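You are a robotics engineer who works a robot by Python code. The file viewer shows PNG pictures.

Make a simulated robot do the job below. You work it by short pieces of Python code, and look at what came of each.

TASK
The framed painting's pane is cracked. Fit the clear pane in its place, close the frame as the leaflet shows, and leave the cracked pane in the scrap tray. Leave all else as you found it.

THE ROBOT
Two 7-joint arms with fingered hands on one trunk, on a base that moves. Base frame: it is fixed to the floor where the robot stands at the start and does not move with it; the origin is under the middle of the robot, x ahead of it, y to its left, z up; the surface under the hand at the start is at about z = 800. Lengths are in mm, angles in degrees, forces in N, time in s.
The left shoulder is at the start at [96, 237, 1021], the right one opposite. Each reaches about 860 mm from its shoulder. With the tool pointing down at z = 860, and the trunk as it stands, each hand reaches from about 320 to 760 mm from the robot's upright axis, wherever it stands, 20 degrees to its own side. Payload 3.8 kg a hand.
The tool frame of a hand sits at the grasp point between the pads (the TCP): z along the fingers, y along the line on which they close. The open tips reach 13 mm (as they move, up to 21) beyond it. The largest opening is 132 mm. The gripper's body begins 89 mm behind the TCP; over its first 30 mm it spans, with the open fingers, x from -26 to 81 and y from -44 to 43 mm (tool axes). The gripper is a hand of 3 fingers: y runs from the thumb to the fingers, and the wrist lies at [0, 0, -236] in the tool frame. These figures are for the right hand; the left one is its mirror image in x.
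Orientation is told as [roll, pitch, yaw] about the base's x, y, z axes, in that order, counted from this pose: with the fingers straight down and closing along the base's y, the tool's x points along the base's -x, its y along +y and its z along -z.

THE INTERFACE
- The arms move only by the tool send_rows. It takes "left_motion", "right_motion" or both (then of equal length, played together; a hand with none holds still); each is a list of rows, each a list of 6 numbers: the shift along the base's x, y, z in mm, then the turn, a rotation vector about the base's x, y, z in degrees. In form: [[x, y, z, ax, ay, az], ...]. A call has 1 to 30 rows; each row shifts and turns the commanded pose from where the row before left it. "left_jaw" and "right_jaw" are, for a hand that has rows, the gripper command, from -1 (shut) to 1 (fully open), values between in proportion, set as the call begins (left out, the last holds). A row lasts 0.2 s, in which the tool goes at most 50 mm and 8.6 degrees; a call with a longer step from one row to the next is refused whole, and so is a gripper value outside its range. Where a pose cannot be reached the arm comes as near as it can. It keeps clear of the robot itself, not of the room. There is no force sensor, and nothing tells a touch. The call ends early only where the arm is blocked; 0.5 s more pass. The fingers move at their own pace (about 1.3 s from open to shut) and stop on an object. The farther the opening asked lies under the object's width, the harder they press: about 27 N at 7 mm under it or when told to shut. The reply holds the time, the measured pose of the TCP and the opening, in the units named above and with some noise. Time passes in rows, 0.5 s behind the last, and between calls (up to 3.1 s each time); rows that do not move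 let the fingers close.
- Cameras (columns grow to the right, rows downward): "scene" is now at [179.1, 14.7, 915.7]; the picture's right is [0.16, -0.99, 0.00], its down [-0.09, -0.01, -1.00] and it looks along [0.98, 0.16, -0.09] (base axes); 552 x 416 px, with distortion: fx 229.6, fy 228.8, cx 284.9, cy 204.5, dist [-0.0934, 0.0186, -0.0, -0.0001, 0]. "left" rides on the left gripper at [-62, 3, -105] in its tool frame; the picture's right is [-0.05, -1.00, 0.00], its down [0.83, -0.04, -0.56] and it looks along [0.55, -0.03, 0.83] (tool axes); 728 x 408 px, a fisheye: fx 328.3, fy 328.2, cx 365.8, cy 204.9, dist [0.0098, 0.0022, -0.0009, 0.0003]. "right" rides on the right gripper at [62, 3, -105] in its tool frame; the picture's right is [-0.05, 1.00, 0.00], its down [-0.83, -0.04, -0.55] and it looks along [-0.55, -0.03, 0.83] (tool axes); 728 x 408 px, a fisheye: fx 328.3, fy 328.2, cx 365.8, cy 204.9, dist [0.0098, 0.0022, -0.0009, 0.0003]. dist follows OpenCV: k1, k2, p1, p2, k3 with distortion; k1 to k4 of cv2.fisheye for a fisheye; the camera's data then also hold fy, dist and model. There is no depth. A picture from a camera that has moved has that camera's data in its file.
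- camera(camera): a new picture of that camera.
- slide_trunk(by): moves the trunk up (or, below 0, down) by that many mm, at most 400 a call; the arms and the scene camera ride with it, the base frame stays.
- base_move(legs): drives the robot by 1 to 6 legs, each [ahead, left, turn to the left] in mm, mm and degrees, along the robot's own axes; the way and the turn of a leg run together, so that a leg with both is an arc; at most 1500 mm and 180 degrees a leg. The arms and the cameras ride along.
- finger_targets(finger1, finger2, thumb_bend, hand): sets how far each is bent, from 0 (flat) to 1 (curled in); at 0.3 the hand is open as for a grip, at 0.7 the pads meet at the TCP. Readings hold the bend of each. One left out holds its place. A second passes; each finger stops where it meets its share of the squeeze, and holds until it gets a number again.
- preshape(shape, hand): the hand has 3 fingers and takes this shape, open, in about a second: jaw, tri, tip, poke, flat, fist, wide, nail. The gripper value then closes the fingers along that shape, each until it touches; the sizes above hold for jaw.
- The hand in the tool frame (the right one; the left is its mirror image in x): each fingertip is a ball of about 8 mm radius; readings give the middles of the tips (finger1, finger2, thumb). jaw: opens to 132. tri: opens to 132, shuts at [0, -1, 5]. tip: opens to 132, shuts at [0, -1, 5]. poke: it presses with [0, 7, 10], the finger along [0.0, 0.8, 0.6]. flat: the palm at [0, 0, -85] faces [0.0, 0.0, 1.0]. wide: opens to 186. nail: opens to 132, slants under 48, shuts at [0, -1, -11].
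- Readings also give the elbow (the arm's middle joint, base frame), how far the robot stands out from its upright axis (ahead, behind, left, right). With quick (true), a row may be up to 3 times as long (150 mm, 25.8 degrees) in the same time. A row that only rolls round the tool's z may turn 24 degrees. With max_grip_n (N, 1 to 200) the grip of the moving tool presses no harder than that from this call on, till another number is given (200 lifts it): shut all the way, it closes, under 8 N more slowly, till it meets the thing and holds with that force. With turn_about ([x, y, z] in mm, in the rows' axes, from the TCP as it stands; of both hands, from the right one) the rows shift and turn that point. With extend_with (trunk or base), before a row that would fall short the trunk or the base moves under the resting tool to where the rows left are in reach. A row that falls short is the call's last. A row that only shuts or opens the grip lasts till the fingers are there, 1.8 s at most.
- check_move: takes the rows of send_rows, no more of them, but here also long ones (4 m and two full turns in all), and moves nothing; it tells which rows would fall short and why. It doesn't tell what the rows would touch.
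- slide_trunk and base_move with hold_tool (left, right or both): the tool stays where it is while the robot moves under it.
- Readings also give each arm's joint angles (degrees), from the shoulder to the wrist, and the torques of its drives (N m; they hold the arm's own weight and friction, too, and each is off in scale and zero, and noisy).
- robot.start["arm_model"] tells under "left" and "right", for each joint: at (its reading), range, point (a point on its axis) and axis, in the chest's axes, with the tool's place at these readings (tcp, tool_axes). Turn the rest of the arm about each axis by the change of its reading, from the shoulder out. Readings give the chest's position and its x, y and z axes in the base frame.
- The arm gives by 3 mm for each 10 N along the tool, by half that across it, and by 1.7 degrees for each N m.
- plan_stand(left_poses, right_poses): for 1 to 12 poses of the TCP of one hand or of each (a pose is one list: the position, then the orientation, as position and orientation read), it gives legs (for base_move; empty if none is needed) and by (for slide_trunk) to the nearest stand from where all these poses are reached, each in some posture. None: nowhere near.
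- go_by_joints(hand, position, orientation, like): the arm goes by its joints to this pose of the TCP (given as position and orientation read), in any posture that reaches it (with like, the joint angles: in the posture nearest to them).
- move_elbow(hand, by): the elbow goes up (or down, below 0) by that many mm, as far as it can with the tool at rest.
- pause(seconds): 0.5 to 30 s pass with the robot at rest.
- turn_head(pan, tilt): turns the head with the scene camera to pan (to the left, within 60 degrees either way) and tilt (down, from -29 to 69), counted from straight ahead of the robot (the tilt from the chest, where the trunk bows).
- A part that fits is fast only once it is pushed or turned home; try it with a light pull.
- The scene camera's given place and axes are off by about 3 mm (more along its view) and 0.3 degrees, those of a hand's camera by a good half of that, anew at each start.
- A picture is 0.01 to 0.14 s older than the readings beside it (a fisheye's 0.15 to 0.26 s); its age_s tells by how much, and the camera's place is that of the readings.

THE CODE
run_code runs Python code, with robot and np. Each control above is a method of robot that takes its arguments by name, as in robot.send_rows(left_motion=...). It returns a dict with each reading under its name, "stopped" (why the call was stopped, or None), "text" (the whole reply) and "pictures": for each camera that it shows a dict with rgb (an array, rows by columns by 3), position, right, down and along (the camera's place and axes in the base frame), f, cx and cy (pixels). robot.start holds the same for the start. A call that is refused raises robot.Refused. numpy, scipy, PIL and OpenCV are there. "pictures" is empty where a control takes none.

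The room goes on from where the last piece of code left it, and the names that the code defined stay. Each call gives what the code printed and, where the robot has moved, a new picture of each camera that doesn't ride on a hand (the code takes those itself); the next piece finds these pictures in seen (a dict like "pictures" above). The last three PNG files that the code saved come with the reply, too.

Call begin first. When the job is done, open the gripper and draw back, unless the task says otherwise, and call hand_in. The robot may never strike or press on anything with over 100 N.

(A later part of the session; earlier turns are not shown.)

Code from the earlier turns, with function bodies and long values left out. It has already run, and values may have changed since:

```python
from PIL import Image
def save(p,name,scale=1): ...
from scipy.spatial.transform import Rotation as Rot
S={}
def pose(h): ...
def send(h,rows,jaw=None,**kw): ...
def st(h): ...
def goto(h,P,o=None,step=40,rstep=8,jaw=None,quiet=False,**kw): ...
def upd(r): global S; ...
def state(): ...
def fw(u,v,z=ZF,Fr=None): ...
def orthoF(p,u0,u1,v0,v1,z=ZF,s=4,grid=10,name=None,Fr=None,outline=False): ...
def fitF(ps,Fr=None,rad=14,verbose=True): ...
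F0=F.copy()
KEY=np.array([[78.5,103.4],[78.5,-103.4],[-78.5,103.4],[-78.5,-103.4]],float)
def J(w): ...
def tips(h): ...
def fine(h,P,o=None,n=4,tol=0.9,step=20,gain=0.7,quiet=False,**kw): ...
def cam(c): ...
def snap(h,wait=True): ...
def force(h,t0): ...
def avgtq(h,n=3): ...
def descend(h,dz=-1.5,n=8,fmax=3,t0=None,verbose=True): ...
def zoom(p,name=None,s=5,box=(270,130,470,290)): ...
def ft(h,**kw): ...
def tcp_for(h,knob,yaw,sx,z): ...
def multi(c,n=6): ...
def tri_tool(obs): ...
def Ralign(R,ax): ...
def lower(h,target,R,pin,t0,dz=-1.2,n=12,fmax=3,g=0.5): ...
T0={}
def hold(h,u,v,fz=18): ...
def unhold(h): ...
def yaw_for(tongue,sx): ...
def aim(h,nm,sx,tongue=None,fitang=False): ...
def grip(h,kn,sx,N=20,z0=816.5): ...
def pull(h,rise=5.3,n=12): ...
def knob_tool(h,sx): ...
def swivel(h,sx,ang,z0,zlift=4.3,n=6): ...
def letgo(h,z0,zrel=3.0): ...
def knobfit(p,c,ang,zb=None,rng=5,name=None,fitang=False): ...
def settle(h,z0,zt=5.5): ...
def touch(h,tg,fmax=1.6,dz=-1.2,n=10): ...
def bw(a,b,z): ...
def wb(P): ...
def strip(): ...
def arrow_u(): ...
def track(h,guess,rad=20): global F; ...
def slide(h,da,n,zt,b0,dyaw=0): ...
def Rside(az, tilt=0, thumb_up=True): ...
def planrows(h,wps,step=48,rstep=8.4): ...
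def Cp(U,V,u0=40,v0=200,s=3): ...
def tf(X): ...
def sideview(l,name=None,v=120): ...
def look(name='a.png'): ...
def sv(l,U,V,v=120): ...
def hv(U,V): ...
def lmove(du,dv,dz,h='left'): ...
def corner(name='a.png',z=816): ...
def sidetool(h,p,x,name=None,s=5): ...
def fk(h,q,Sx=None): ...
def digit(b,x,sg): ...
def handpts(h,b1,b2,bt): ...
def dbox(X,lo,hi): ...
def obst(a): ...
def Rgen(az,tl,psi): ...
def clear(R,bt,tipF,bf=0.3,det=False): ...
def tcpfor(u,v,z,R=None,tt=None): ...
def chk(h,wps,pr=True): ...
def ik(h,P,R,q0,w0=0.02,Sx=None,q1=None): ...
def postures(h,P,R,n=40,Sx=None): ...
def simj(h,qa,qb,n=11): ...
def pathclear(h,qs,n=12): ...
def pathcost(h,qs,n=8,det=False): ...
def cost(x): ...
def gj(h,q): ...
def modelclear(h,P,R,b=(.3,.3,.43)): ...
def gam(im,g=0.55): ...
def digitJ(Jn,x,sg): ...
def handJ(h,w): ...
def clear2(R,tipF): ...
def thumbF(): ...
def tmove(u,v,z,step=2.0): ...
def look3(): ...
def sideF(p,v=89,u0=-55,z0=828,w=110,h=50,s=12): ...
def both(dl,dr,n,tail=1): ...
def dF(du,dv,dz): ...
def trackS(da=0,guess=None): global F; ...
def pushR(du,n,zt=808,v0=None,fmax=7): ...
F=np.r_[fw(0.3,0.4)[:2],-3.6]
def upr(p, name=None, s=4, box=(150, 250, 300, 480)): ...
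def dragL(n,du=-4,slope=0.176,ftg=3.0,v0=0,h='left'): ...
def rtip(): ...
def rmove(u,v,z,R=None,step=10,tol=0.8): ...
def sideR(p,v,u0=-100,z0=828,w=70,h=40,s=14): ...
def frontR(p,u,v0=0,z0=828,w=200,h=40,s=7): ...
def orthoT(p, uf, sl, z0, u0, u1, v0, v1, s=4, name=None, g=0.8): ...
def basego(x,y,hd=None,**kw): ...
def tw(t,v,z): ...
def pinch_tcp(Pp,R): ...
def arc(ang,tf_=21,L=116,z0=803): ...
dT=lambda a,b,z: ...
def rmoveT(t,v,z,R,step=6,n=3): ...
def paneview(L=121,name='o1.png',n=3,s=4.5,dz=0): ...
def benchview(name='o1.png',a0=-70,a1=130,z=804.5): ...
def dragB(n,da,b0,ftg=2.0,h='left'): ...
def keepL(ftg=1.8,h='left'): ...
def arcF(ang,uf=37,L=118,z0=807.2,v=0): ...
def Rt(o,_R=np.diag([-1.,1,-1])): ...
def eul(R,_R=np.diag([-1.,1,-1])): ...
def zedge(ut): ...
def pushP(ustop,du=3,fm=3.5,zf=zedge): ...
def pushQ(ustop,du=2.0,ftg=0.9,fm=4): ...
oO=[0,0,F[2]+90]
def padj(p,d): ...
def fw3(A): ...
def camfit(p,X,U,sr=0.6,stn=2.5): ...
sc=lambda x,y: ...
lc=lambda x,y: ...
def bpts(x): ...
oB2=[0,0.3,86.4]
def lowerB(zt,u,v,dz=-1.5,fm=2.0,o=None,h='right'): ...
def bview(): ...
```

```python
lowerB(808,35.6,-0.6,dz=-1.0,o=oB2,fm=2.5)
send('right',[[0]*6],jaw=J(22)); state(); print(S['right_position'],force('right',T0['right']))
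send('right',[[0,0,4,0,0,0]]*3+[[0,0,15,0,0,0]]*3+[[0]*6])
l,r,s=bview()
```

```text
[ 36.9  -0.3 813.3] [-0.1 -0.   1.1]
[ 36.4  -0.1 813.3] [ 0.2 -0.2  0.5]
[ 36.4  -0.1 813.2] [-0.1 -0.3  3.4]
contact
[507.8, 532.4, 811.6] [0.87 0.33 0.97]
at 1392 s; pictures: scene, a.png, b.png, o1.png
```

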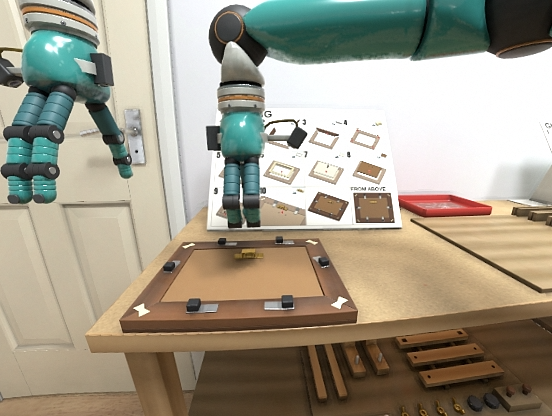

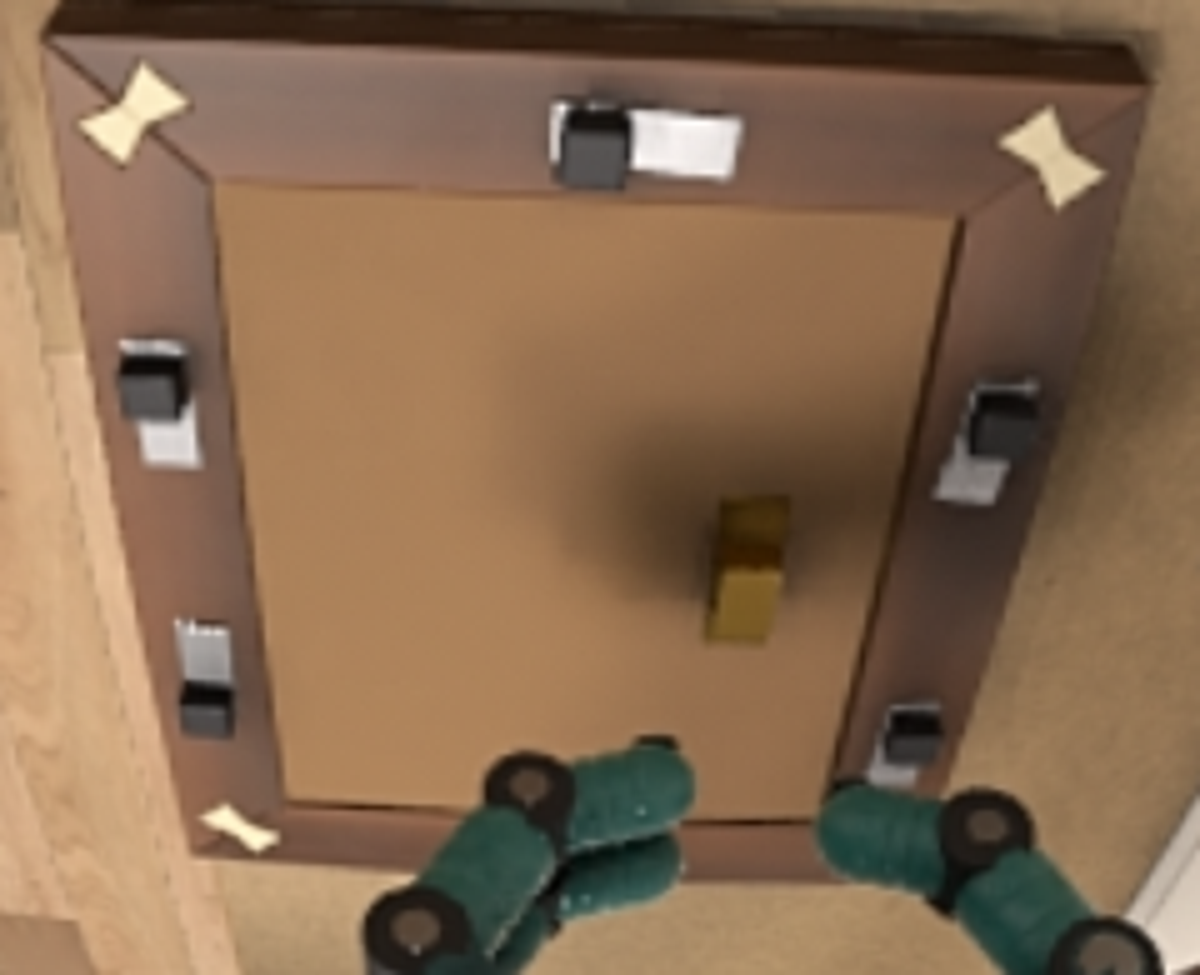

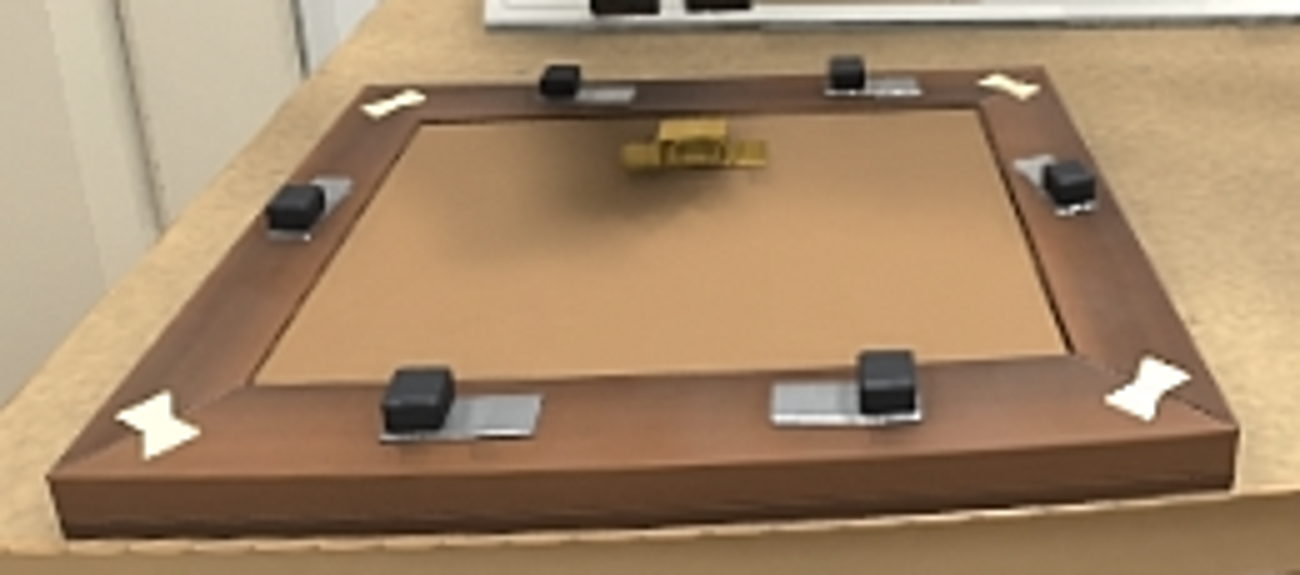

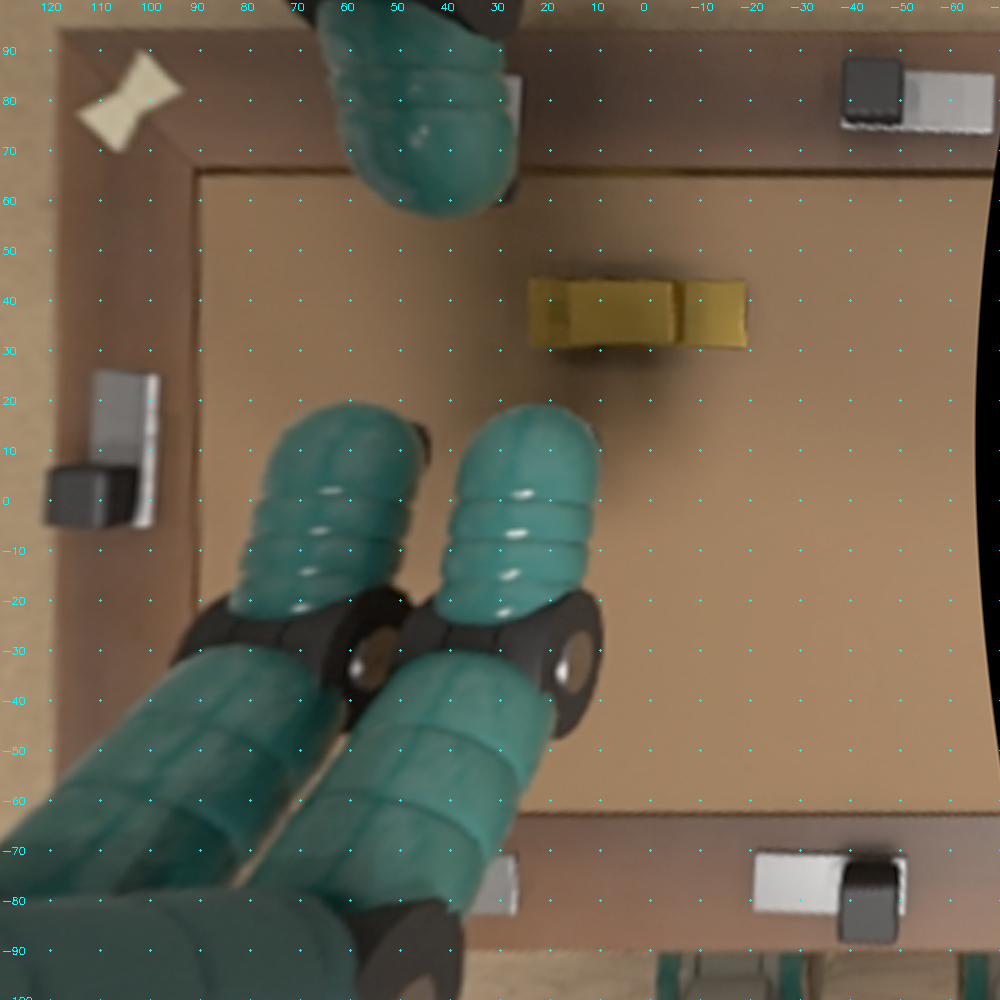

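```python
print(KEY)
goto('right',fw(-40,-60,900),oO,step=25,quiet=True); goto('right',fw(-30,-125,880),oO,step=25,jaw=J(100),quiet=True); state()
r=multi('right',4)
goto('left',fw(-20,125,880),oO,step=25,quiet=True); state()
l=multi('left',4)
save(l,'a.png',1.6); save(r,'b.png',1.6)
def corner(p,u,v): return gam(orthoF(p,u-22,u+22,v-22,v+22,z=816.5,s=11,grid=0),0.75)
Image.fromarray(np.vstack([np.hstack([corner(l,79,104),corner(r,79,-104)]),np.hstack([corner(l,-79,104),corner(r,-79,-104)])])).save('o1.png')
```

```text
[[  78.5  103.4]
 [  78.5 -103.4]
 [ -78.5  103.4]
 [ -78.5 -103.4]]
at 1397 s; pictures: scene, a.png, b.png, o1.png
```

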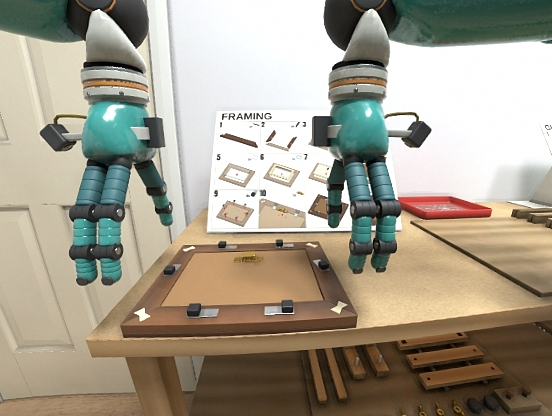

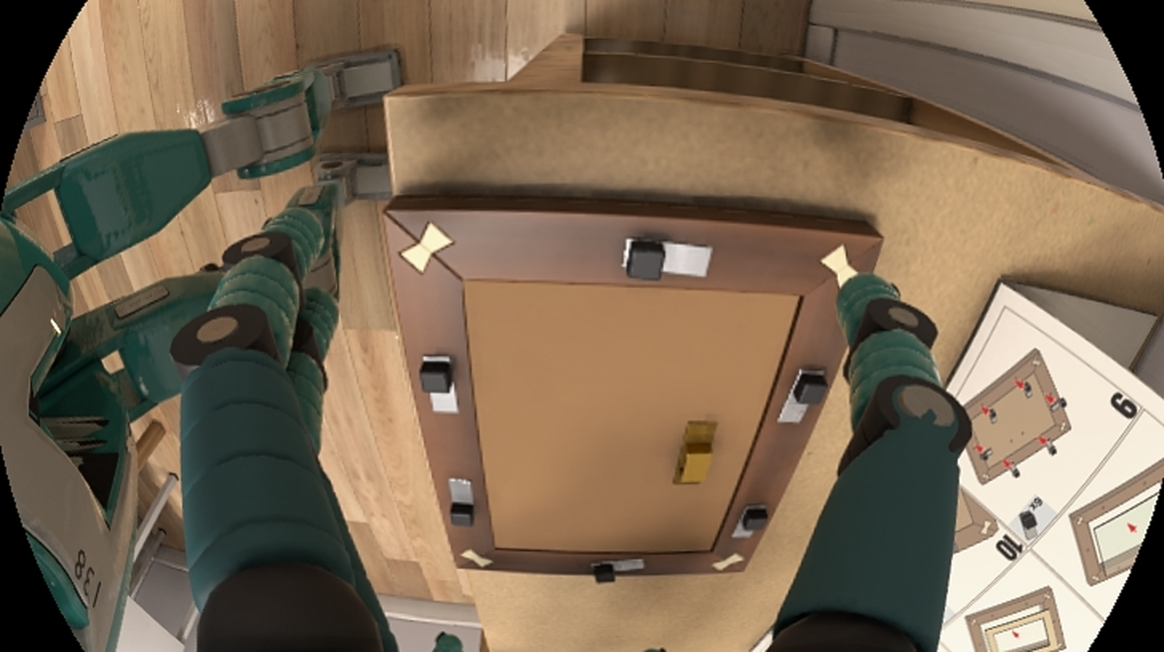

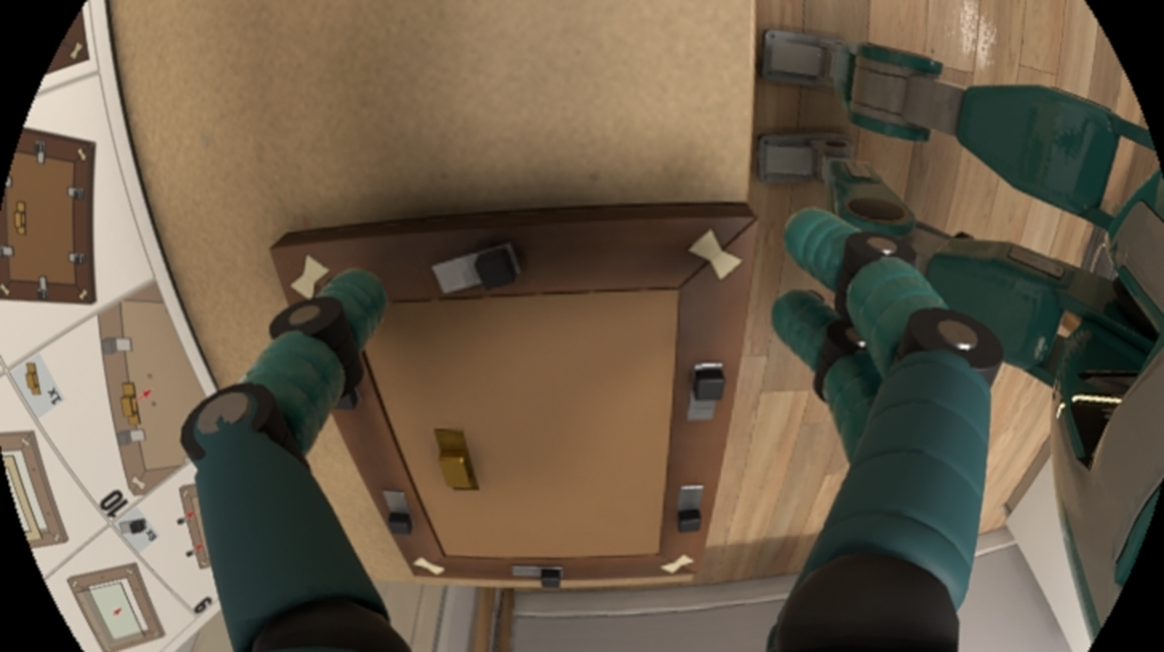

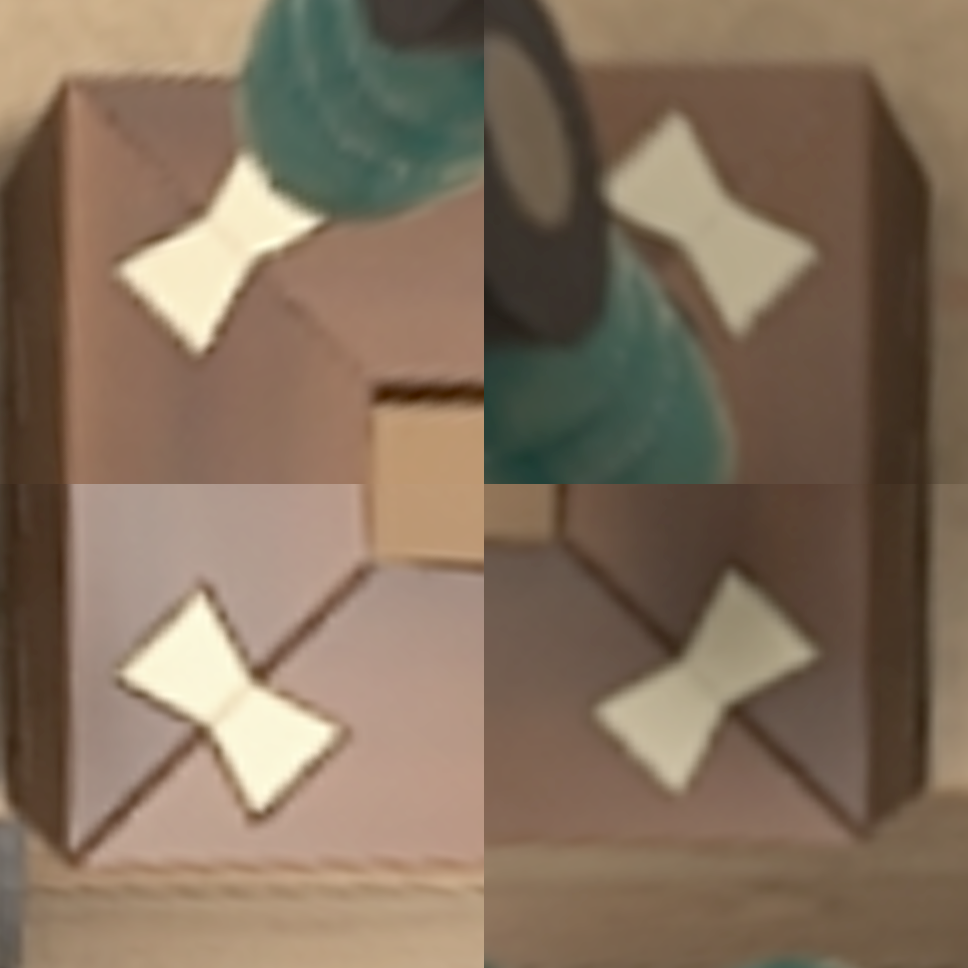

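```python
goto('right',fw(10,-215,915),oO,step=30,jaw=1,quiet=True); state()
r=multi('right',3); print(fitF([r],Fr=F,rad=14))
oP=[0,0,F[2]+4.6]
chk('left',[(fw(-114,0,900),Rt(oP)),(fw(-114,0,817),Rt(oP)),(fw(-70,-8,817),Rt(oP))])
goto('left',fw(-116,0,900),oP,step=30,quiet=True); goto('left',fw(-116,0,840),oP,step=20,quiet=True); state()
l=multi('left',3); save(l,'a.png',1.6); print(np.round([tf(t) for t in tips('left')],1)); st('left')
orthoF(l,-130,-20,-130,130,z=816.5,s=4,name='o1.png')
```

```text
[[81.7, 106.2, 171.0], [81.3, -101.5, 150.6], [-75.9, 107.0, 173.1], [-76.2, -101.6, 162.7]]
[475.8  535.2   -3.96]
4 every row is in reach
[[-110.7   73.8  834.6]
 [-134.8   72.3  834.3]
 [-110.1  -75.1  835.1]]
left 1402.6 [356.7, 540.1, 839.3] [0.1, 0.3, 1.1] w 131.3 q [108.2, 42.9, -80.5, 122.5, -92.8, 83.2, 17.5] elb [414.2, 830.0, 1113.2]
at 1403 s; pictures: scene, a.png, o1.png
```

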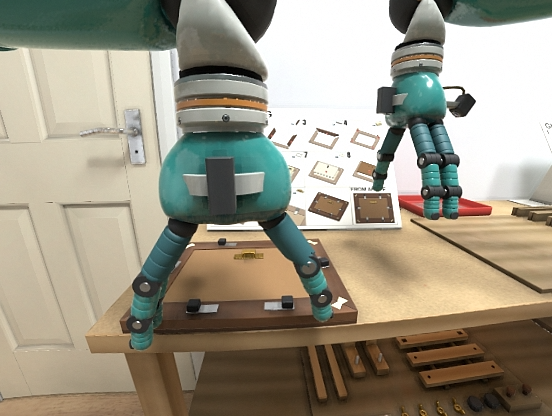

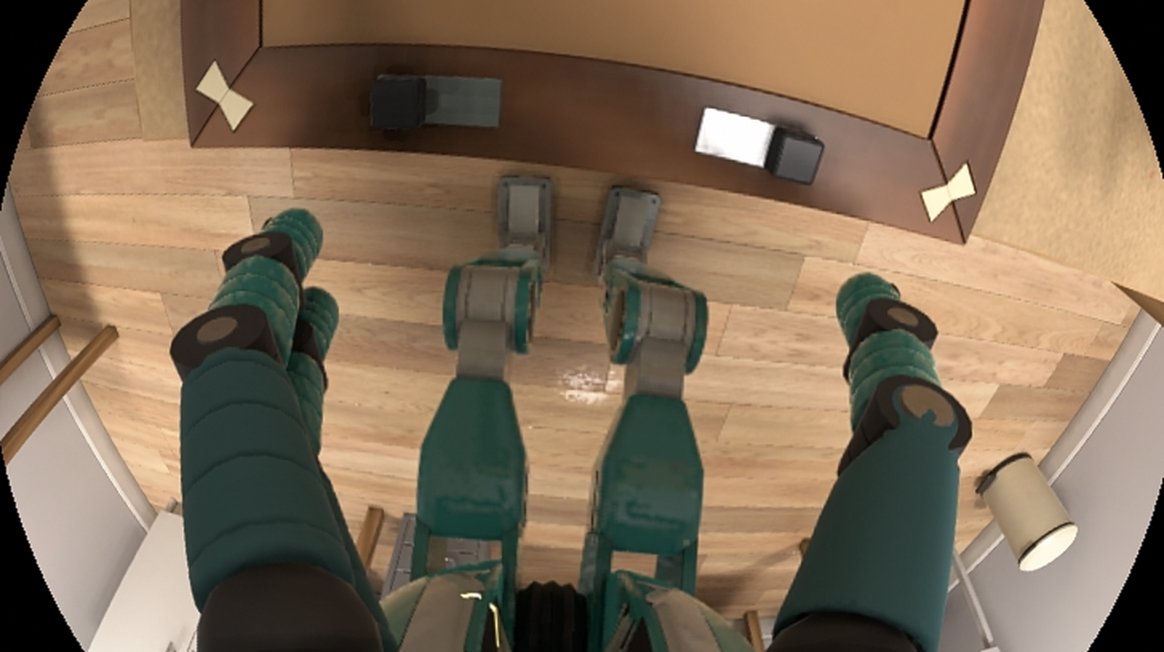

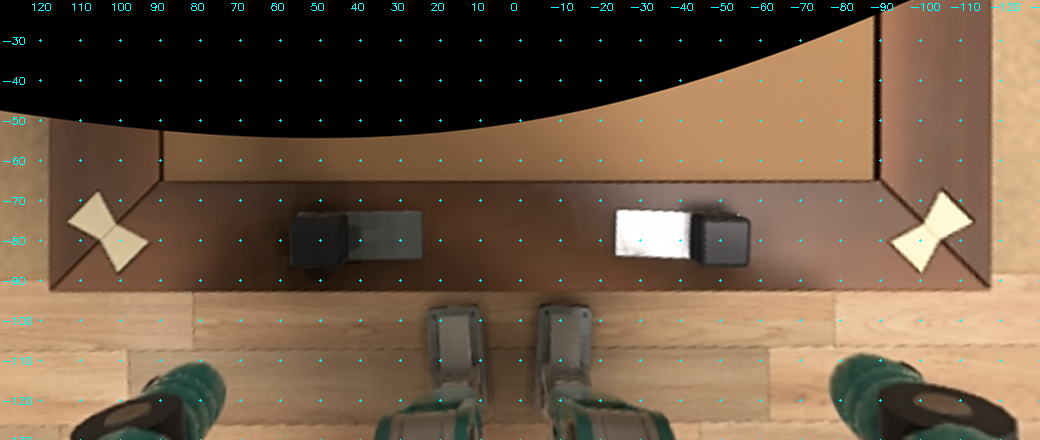

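```python
goto('left',fw(-114,1.5,822),oP,step=8,quiet=True); fine('left',fw(-112,1.5,817.5),oP)
T0['left']=avgtq('left',2)
for i in range(16):
    P,R=pose('left'); e=tf(P)
    if e[0]>-69.5: break
    du=min(3.5,-68.5-e[0]); vt=-8.5*np.clip((e[0]+du+106.3)/37.8,-0.2,1)
    rv=0.3*Rot.from_matrix(Rt([0,0,F[2]+4.3])@R.T).as_rotvec(degrees=True)
    d=dF(du,-0.22*du+0.4*(vt+0.22*du-e[1]),0.4*(817.5-e[2]))
    send('left',[list(np.r_[d/2,rv/2])]*2+[[0]*6]); f=force('left',T0['left']); print(tf(pose('left')[0]).round(1),f.round(1))
    if np.linalg.norm(f)>9: print('force'); break
send('left',[list(np.r_[dF(-3,0,0),0,0,0])]*2+[list(np.r_[dF(-1,0,10),0,0,0])]*3+[[0]*6]); state()
r=multi('right',3); Fn=fitF([r],Fr=F0,rad=16); print(Fn,F0)
orthoF(r,-110,110,-130,130,z=816.5,s=4,name='o1.png',Fr=F0)
```

```text
left 1405.6 [360.8, 541.3, 816.5] [0.2, 0.3, 1.0] w 131.3 q [105.9, 42.4, -82.1, 121.3, -95.8, 81.9, 16.5] elb [413.1, 833.5, 1094.9]
[-108.1    0.1  817.3] [-0.1 -0.2  0.2]
[-104.4   -0.3  816.8] [-1.8 -0.2 -0.1]
[-101.8   -0.   818.9] [-1.9 -0.1  0.2]
[-98.8  -2.9 818.6] [-1.6  0.7  0.1]
[-94.4  -2.7 817.1] [-1.8  0.5 -0.3]
[-90.5  -3.5 817.6] [-1.3  0.4 -0.3]
[-87.5  -2.5 816.9] [-1.4  0.3 -1.1]
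[-84.   -5.9 817.2] [-1.3  0.2 -1.6]
[-80.3  -6.1 817.5] [-1.7 -0.1 -0.8]
[-76.8  -6.2 816.9] [-2.4  0.2  0.1]
[-72.5  -7.  816. ] [-1.1 -0.7 -1.6]
[-69.9  -6.6 816.8] [-1.5 -0.3 -2.3]
[-68.3  -8.7 816.8] [-1.9  0.4 -1.3]
[None, None, None, [-75.8, -98.9, 162.9]]
too few keys
[510.04 521.82  -4.23] [510.04 521.82  -4.23]
at 1419 s; pictures: scene, o1.png
```

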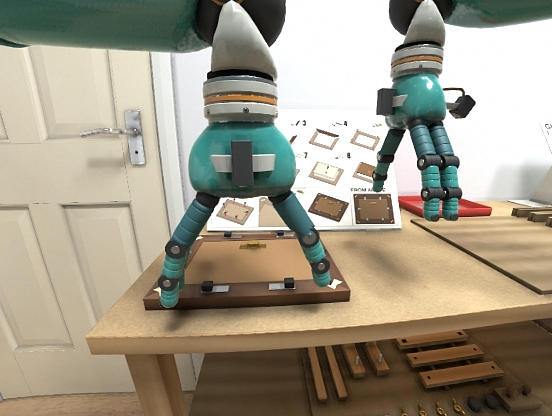

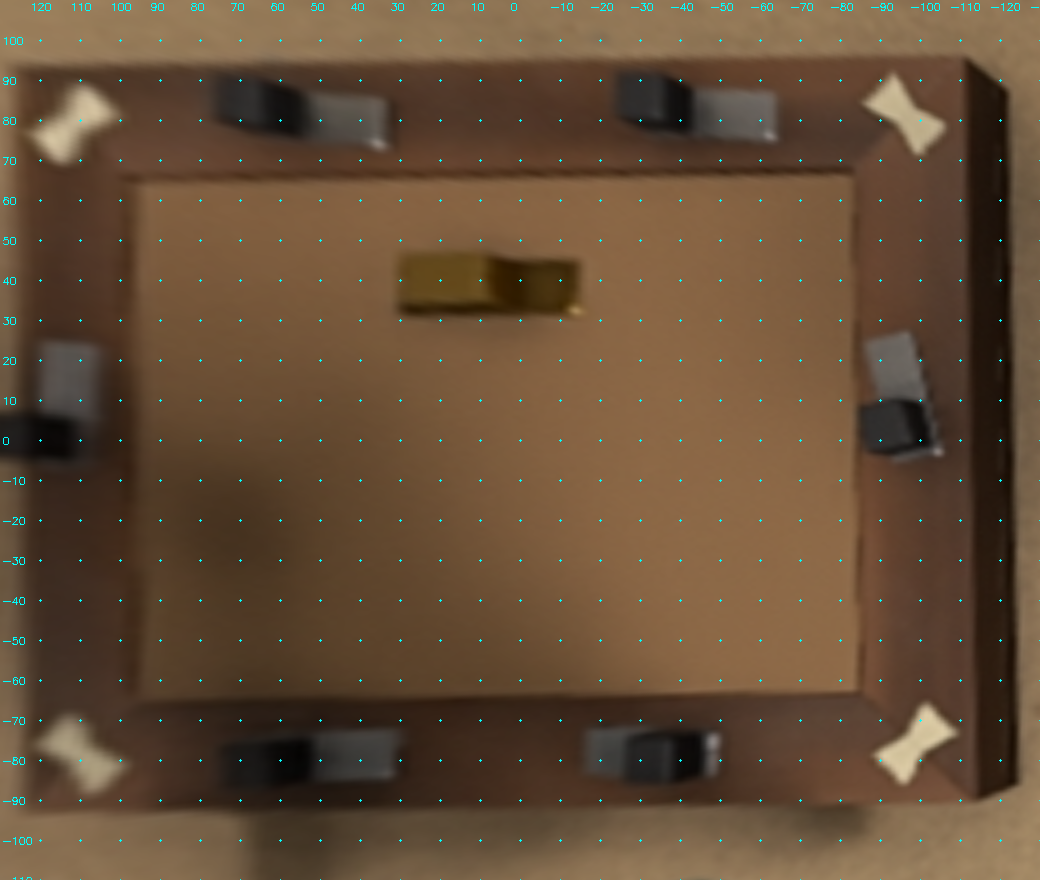

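```python
F=F0+np.array([0.5,4,0.6])
goto('right',fw(-20,-260,930),oO,step=30,quiet=True)
goto('left',fw(-60,0,900),[0,0,F[2]],step=25,quiet=True); goto('left',fw(10,0,965),[0,0,F[2]],step=25,quiet=True); st('left')
l=track('left',F); l=multi('left',4)
orthoF(l,-110,110,-130,130,z=816.5,s=4,name='o1.png'); save(l,'a.png',1.6)
```

```text
left 1422.3 [520.6, 525.2, 962.4] [0.0, 0.2, -3.7] w 131.9 q [118.7, 40.6, -72.8, 85.0, -80.5, 95.0, -19.4] elb [414.5, 804.6, 1166.8]
F [510.99 525.71  -3.27] bench [131.57  14.  ]
at 1423 s; pictures: scene, o1.png, a.png
```

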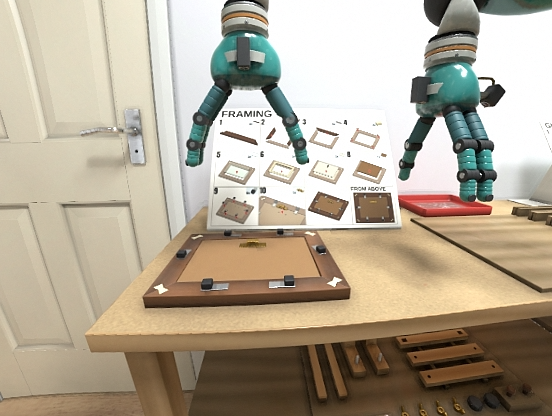

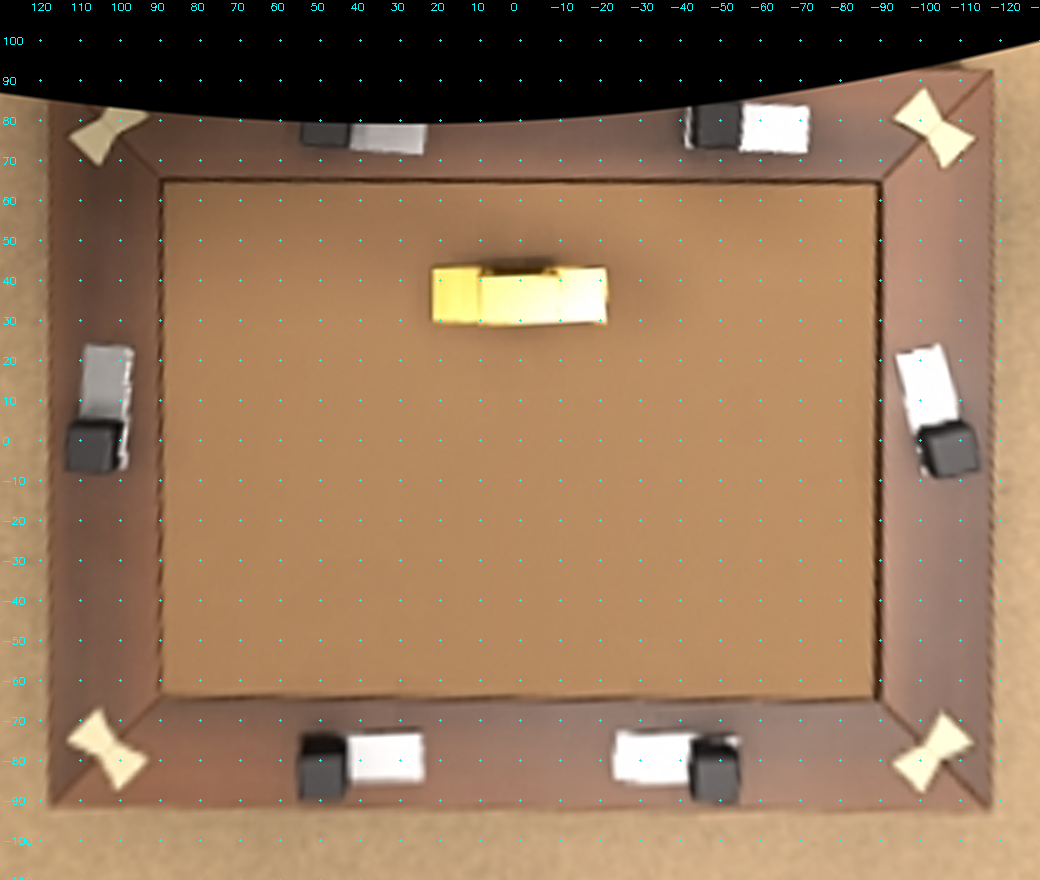

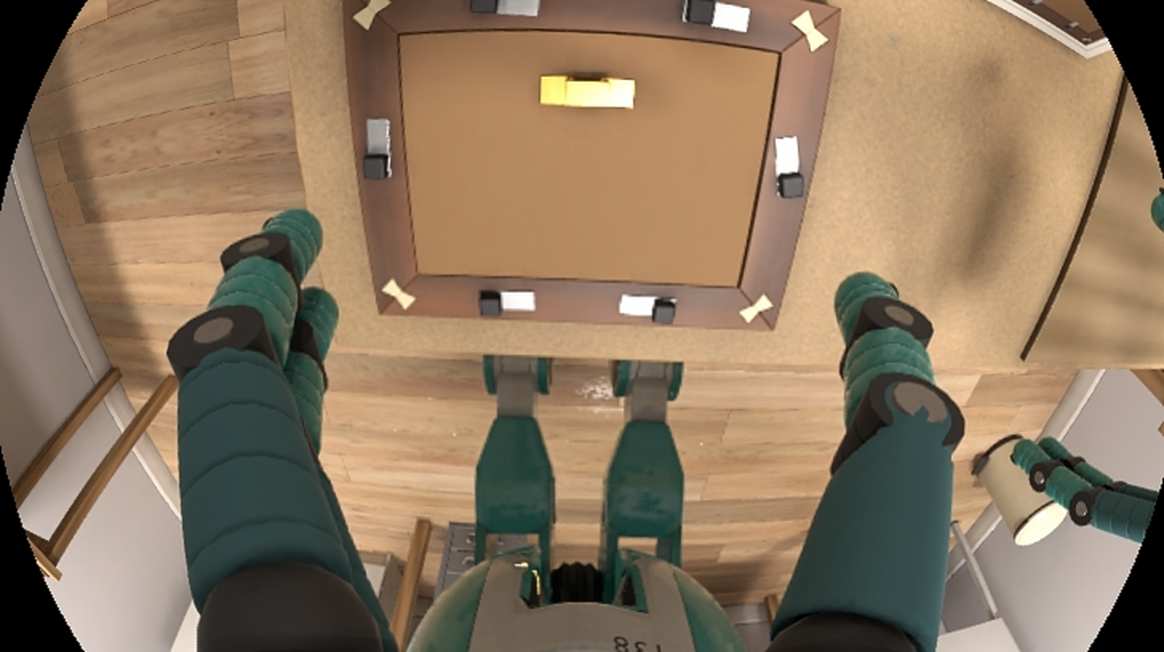

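```python
def presskey(h,ti,u,v,o,fz=12,zs=835):
    tt=np.array(S[h+'_fingertips'])[ti]; Rr=Rt(o); off=Rr@tt; off[2]=0
    tg=fw(u,v,zs)-off
    goto(h,tg+[0,0,35],o,step=30,quiet=True); goto(h,tg,o,step=12,quiet=True); fine(h,tg,o,quiet=True)
    T0[h]=avgtq(h,2); log=[]
    for i in range(14):
        e=fw(u,v)[:2]-tips(h)[ti][:2]; f=force(h,T0[h]); g=0.5 if f[2]<1.5 else 0
        send(h,[[e[0]*g,e[1]*g,-1.3,0,0,0],[0]*6]); f=force(h,T0[h]); log.append((tf(tips(h)[ti]).round(1).tolist(),round(f[2],1)))
        if f[2]>fz: break
    for x in log: print(x)
    p=cam(h)
    send(h,[[0,0,4,0,0,0]]*3+[[0,0,15,0,0,0]]*2); return p
oF=[0,0,F[2]]
goto('left',fw(-60,170,900),oF,step=30,quiet=True)
p=presskey('left',2,-78.5,103.4,oF); save(p,'a.png',1.5)
```

```text
([-77.0, 102.4, 829.4], np.float64(1.0))
([-78.3, 104.6, 827.6], np.float64(0.3))
([-78.2, 104.0, 827.6], np.float64(1.0))
([-77.9, 103.4, 826.1], np.float64(0.6))
([-79.0, 101.9, 824.7], np.float64(1.2))
([-78.7, 103.5, 823.2], np.float64(2.0))
([-78.7, 102.8, 822.4], np.float64(2.1))
([-80.0, 100.6, 822.3], np.float64(3.8))
([-80.1, 102.2, 823.8], np.float64(4.2))
([-80.5, 103.9, 822.9], np.float64(7.9))
([-79.5, 102.8, 822.7], np.float64(9.0))
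([-78.6, 100.7, 822.0], np.float64(10.8))
([-78.6, 101.2, 822.5], np.float64(13.0))
at 1437 s; pictures: scene, a.png
```

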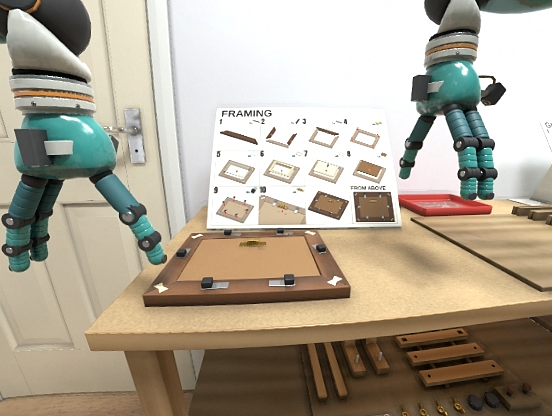

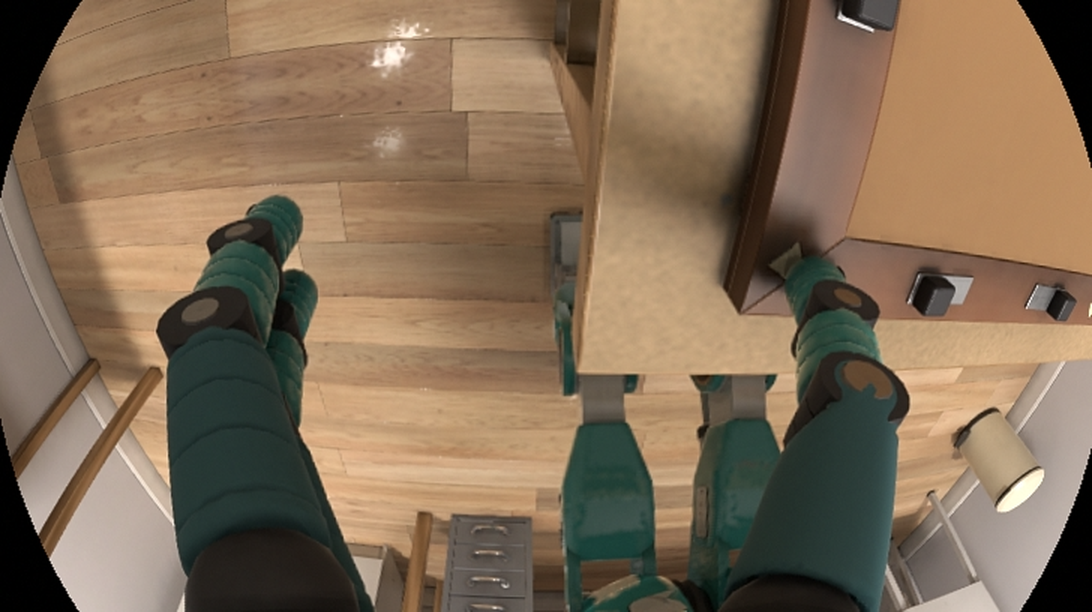

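```python
chk('left',[(fw(78.5,178,870),Rt(oF)),(fw(78.5,178,822),Rt(oF))])
p1=presskey('left',2,78.5,104.4,oF,zs=833)
goto('left',fw(0,190,930),oO,step=30,quiet=True)
upd(robot.preshape(shape='jaw',hand='right')); send('right',[[0]*6],jaw=1); state()
goto('right',fw(-80,-190,900),oF,step=30); print(S['right_fingertips'],np.round([tf(t) for t in tips('right')],1))
save(p1,'a.png',1.5)
```

```text
3 every row is in reach
([78.7, 105.9, 827.6], np.float64(0.1))
([77.2, 104.3, 825.6], np.float64(0.6))
([78.5, 103.3, 824.6], np.float64(0.5))
([77.9, 103.3, 825.3], np.float64(1.2))
([78.5, 105.4, 823.3], np.float64(2.5))
([79.3, 104.6, 822.4], np.float64(3.7))
([79.8, 105.1, 822.2], np.float64(2.8))
([79.9, 104.6, 821.6], np.float64(5.6))
([79.6, 105.0, 822.0], np.float64(7.1))
([79.7, 103.7, 822.1], np.float64(9.8))
([79.9, 103.9, 822.1], np.float64(11.3))
([78.9, 105.3, 822.9], np.float64(11.6))
([78.2, 105.3, 821.8], np.float64(14.3))
right 1458.5 [421.4, 342.1, 901.8] [-0.1, 0.1, -3.2] w 130.6 q [107.8, 72.2, -74.6, 121.6, 97.7, -86.0, -16.4] elb [295.8, 72.3, 1156.1]
[[11.3, 73.6, 5.5], [-11.1, 73.8, 4.4], [-0.2, -74.7, 4.3]] [[ -90.4 -114.8  896.2]
 [ -68.  -114.6  897.3]
 [ -78.7 -263.1  897.6]]
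at 1459 s; pictures: scene, a.png
```

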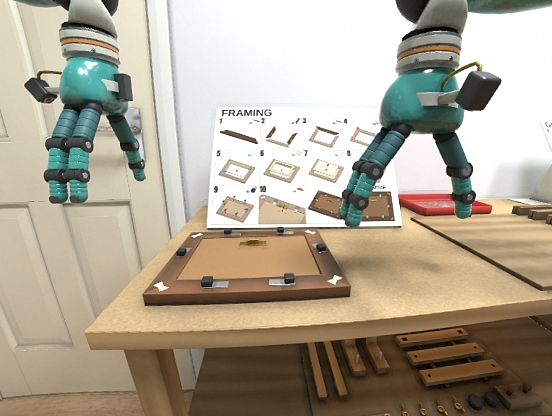

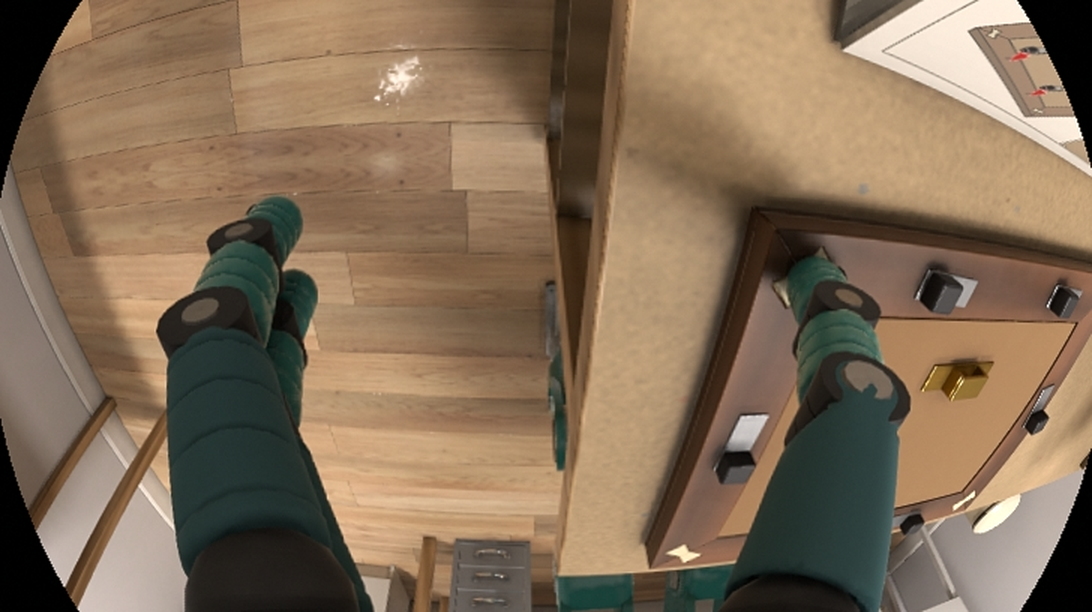

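```python
p2=presskey('right',1,-78.5,-103.4,oF,zs=833,fz=11)
chk('right',[(fw(90,-177,870),Rt(oF)),(fw(90,-177,822),Rt(oF))])
p3=presskey('right',0,78.5,-103.4,oF,zs=833,fz=11)
goto('right',fw(0,-170,880),oF,step=30,quiet=True)
Image.fromarray(np.vstack([p2['rgb'],p3['rgb']])).resize((1092,1224)).save('a.png')
state(); l=multi('left',3); print(fitF([l],Fr=F,rad=14),F)
```

```text
([-80.4, -103.7, 828.0], np.float64(1.0))
([-78.6, -104.3, 826.8], np.float64(0.9))
([-79.2, -103.5, 825.4], np.float64(0.4))
([-78.3, -103.2, 825.8], np.float64(1.4))
([-78.8, -102.2, 823.5], np.float64(2.5))
([-76.8, -102.6, 822.2], np.float64(3.8))
([-76.9, -103.5, 821.4], np.float64(4.6))
([-77.6, -100.6, 821.8], np.float64(6.7))
([-77.1, -102.2, 822.0], np.float64(8.6))
([-76.5, -101.2, 822.0], np.float64(10.3))
([-76.5, -101.3, 821.1], np.float64(12.6))
3 every row is in reach
([78.7, -102.3, 826.0], np.float64(1.2))
([78.5, -103.0, 824.6], np.float64(0.4))
([79.9, -103.9, 823.7], np.float64(-0.1))
([79.5, -102.7, 823.4], np.float64(1.7))
([78.6, -103.2, 822.7], np.float64(2.4))
([78.9, -103.3, 822.7], np.float64(3.5))
([79.0, -103.1, 822.4], np.float64(4.6))
([77.9, -101.3, 822.6], np.float64(6.7))
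([77.7, -100.6, 821.6], np.float64(7.9))
([77.8, -100.6, 822.0], np.float64(9.2))
([77.7, -99.8, 820.7], np.float64(10.0))
([77.7, -99.8, 820.5], np.float64(12.5))
[[79.2, 103.8, 151.9], [78.6, -101.6, 143.4], [-77.2, 104.4, 153.6], [-77.3, -101.2, 160.9]]
[511.89 527.02  -3.41] [510.99 525.71  -3.27]
at 1487 s; pictures: scene, a.png
```

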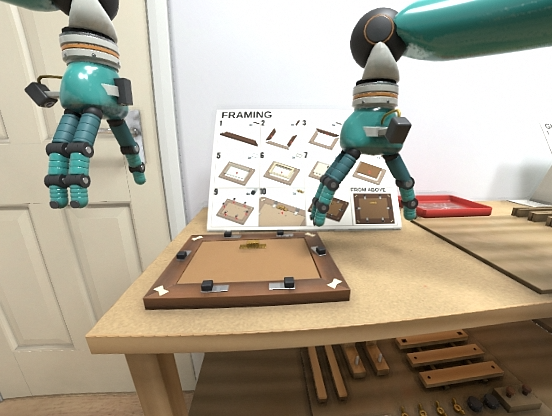

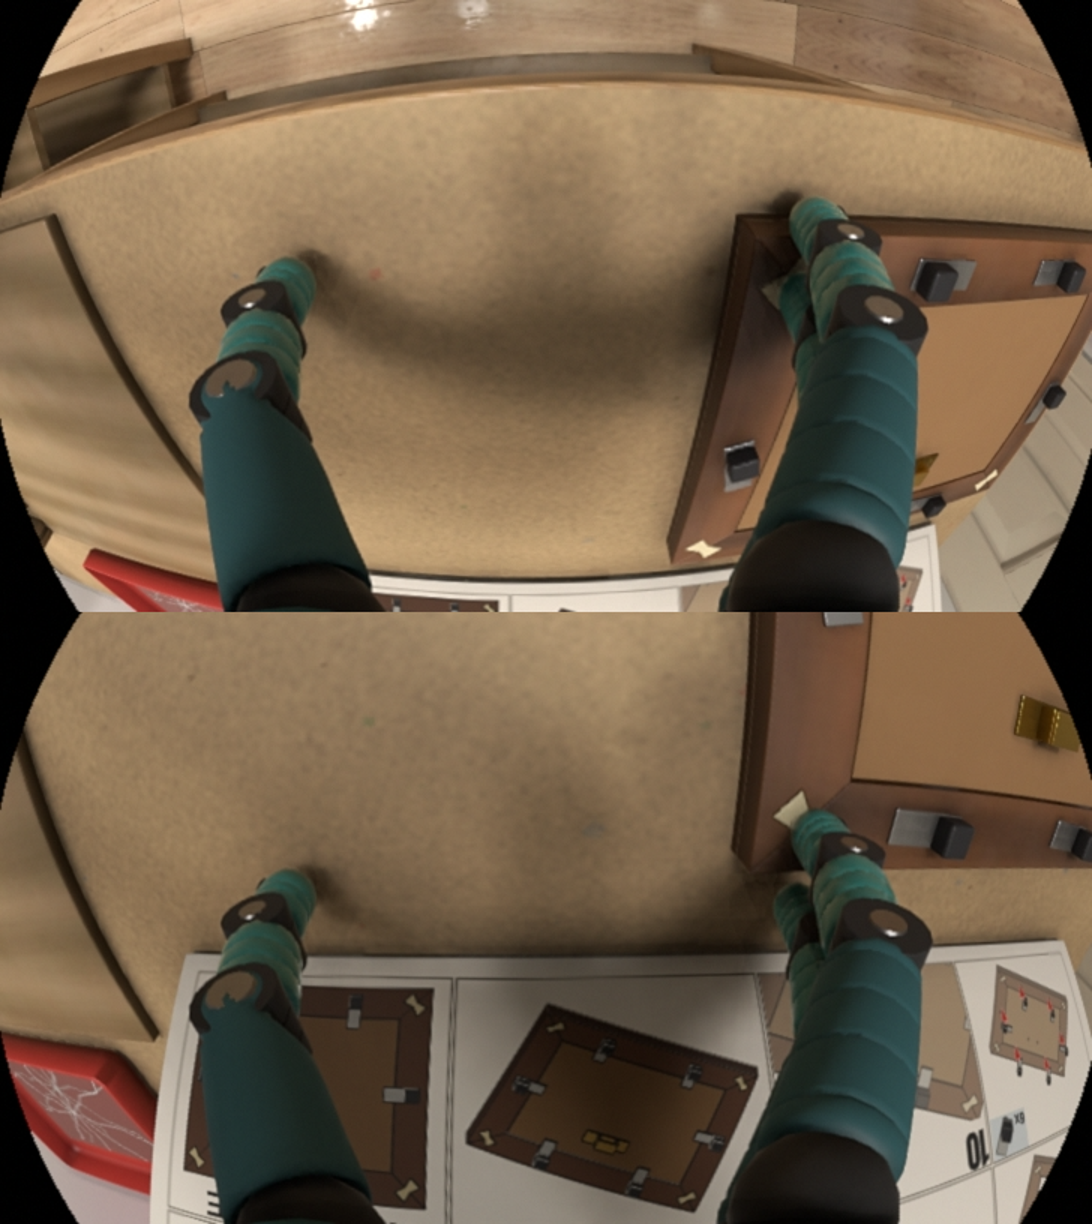

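```python
F=np.array([511.3,526.2,-3.35])
kn,vis=aim('right','R',-1,tongue=F[2]+11,fitang=True); st('right')
Image.fromarray(vis).save('a.png')
P,R=pose('right'); chk('right',[(P,Rt([0,0,70])),(P-[0,0,15],Rt([0,0,116]))])
```

```text
R [504.54 419.88   8.65] [  -0.53 -106.53] 1.6357623519711328 yaw 33.45
right 1491.3 [499.3, 420.3, 827.8] [-0.1, 0.2, 33.5] w 32.4 q [103.7, 50.4, -78.4, 98.6, 88.6, -82.9, -55.7] elb [360.0, 160.0, 1107.4]
3 every row is in reach
at 1491 s; pictures: scene, a.png
```

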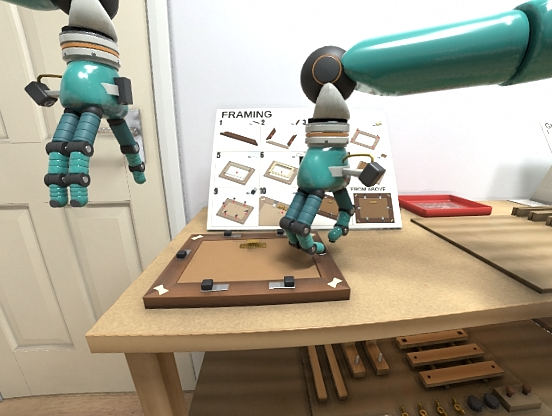

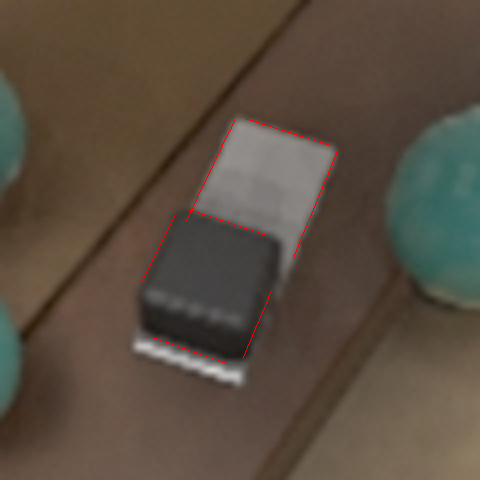

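```python
def lift2(h,rise=2.6,fm=-3.5):
    z0=pose(h)[0][2]
    for i in range(6):
        send(h,[[0,0,1.0,0,0,0],[0]*6]); f=force(h,T0[h]); dz=pose(h)[0][2]-z0
        print(round(dz,1),f.round(1))
        if dz>=rise or f[2]<fm: break
    return z0
a=grip('right',kn,-1,N=15)
z0=lift2('right')
Image.fromarray(np.hstack([a,zoom(snap('right'),s=3)])).save('a.png')
```

```text
touch [498.7, 417.9, 812.4] [-0.21  0.19  3.39] err [-0.67  1.09]
[[11.9, 4.7, -11.9], [-11.2, 11.9, -11.1], [0.0, -10.0, -13.0]] [-0.12 -0.37  3.29]
0.1 [ 0.2 -2.2  0.7]
1.4 [ 0.5 -1.6 -0.4]
2.4 [ 0.1 -1.  -0.2]
3.8 [ 0.2 -0.7 -0.4]
at 1504 s; pictures: scene, a.png
```

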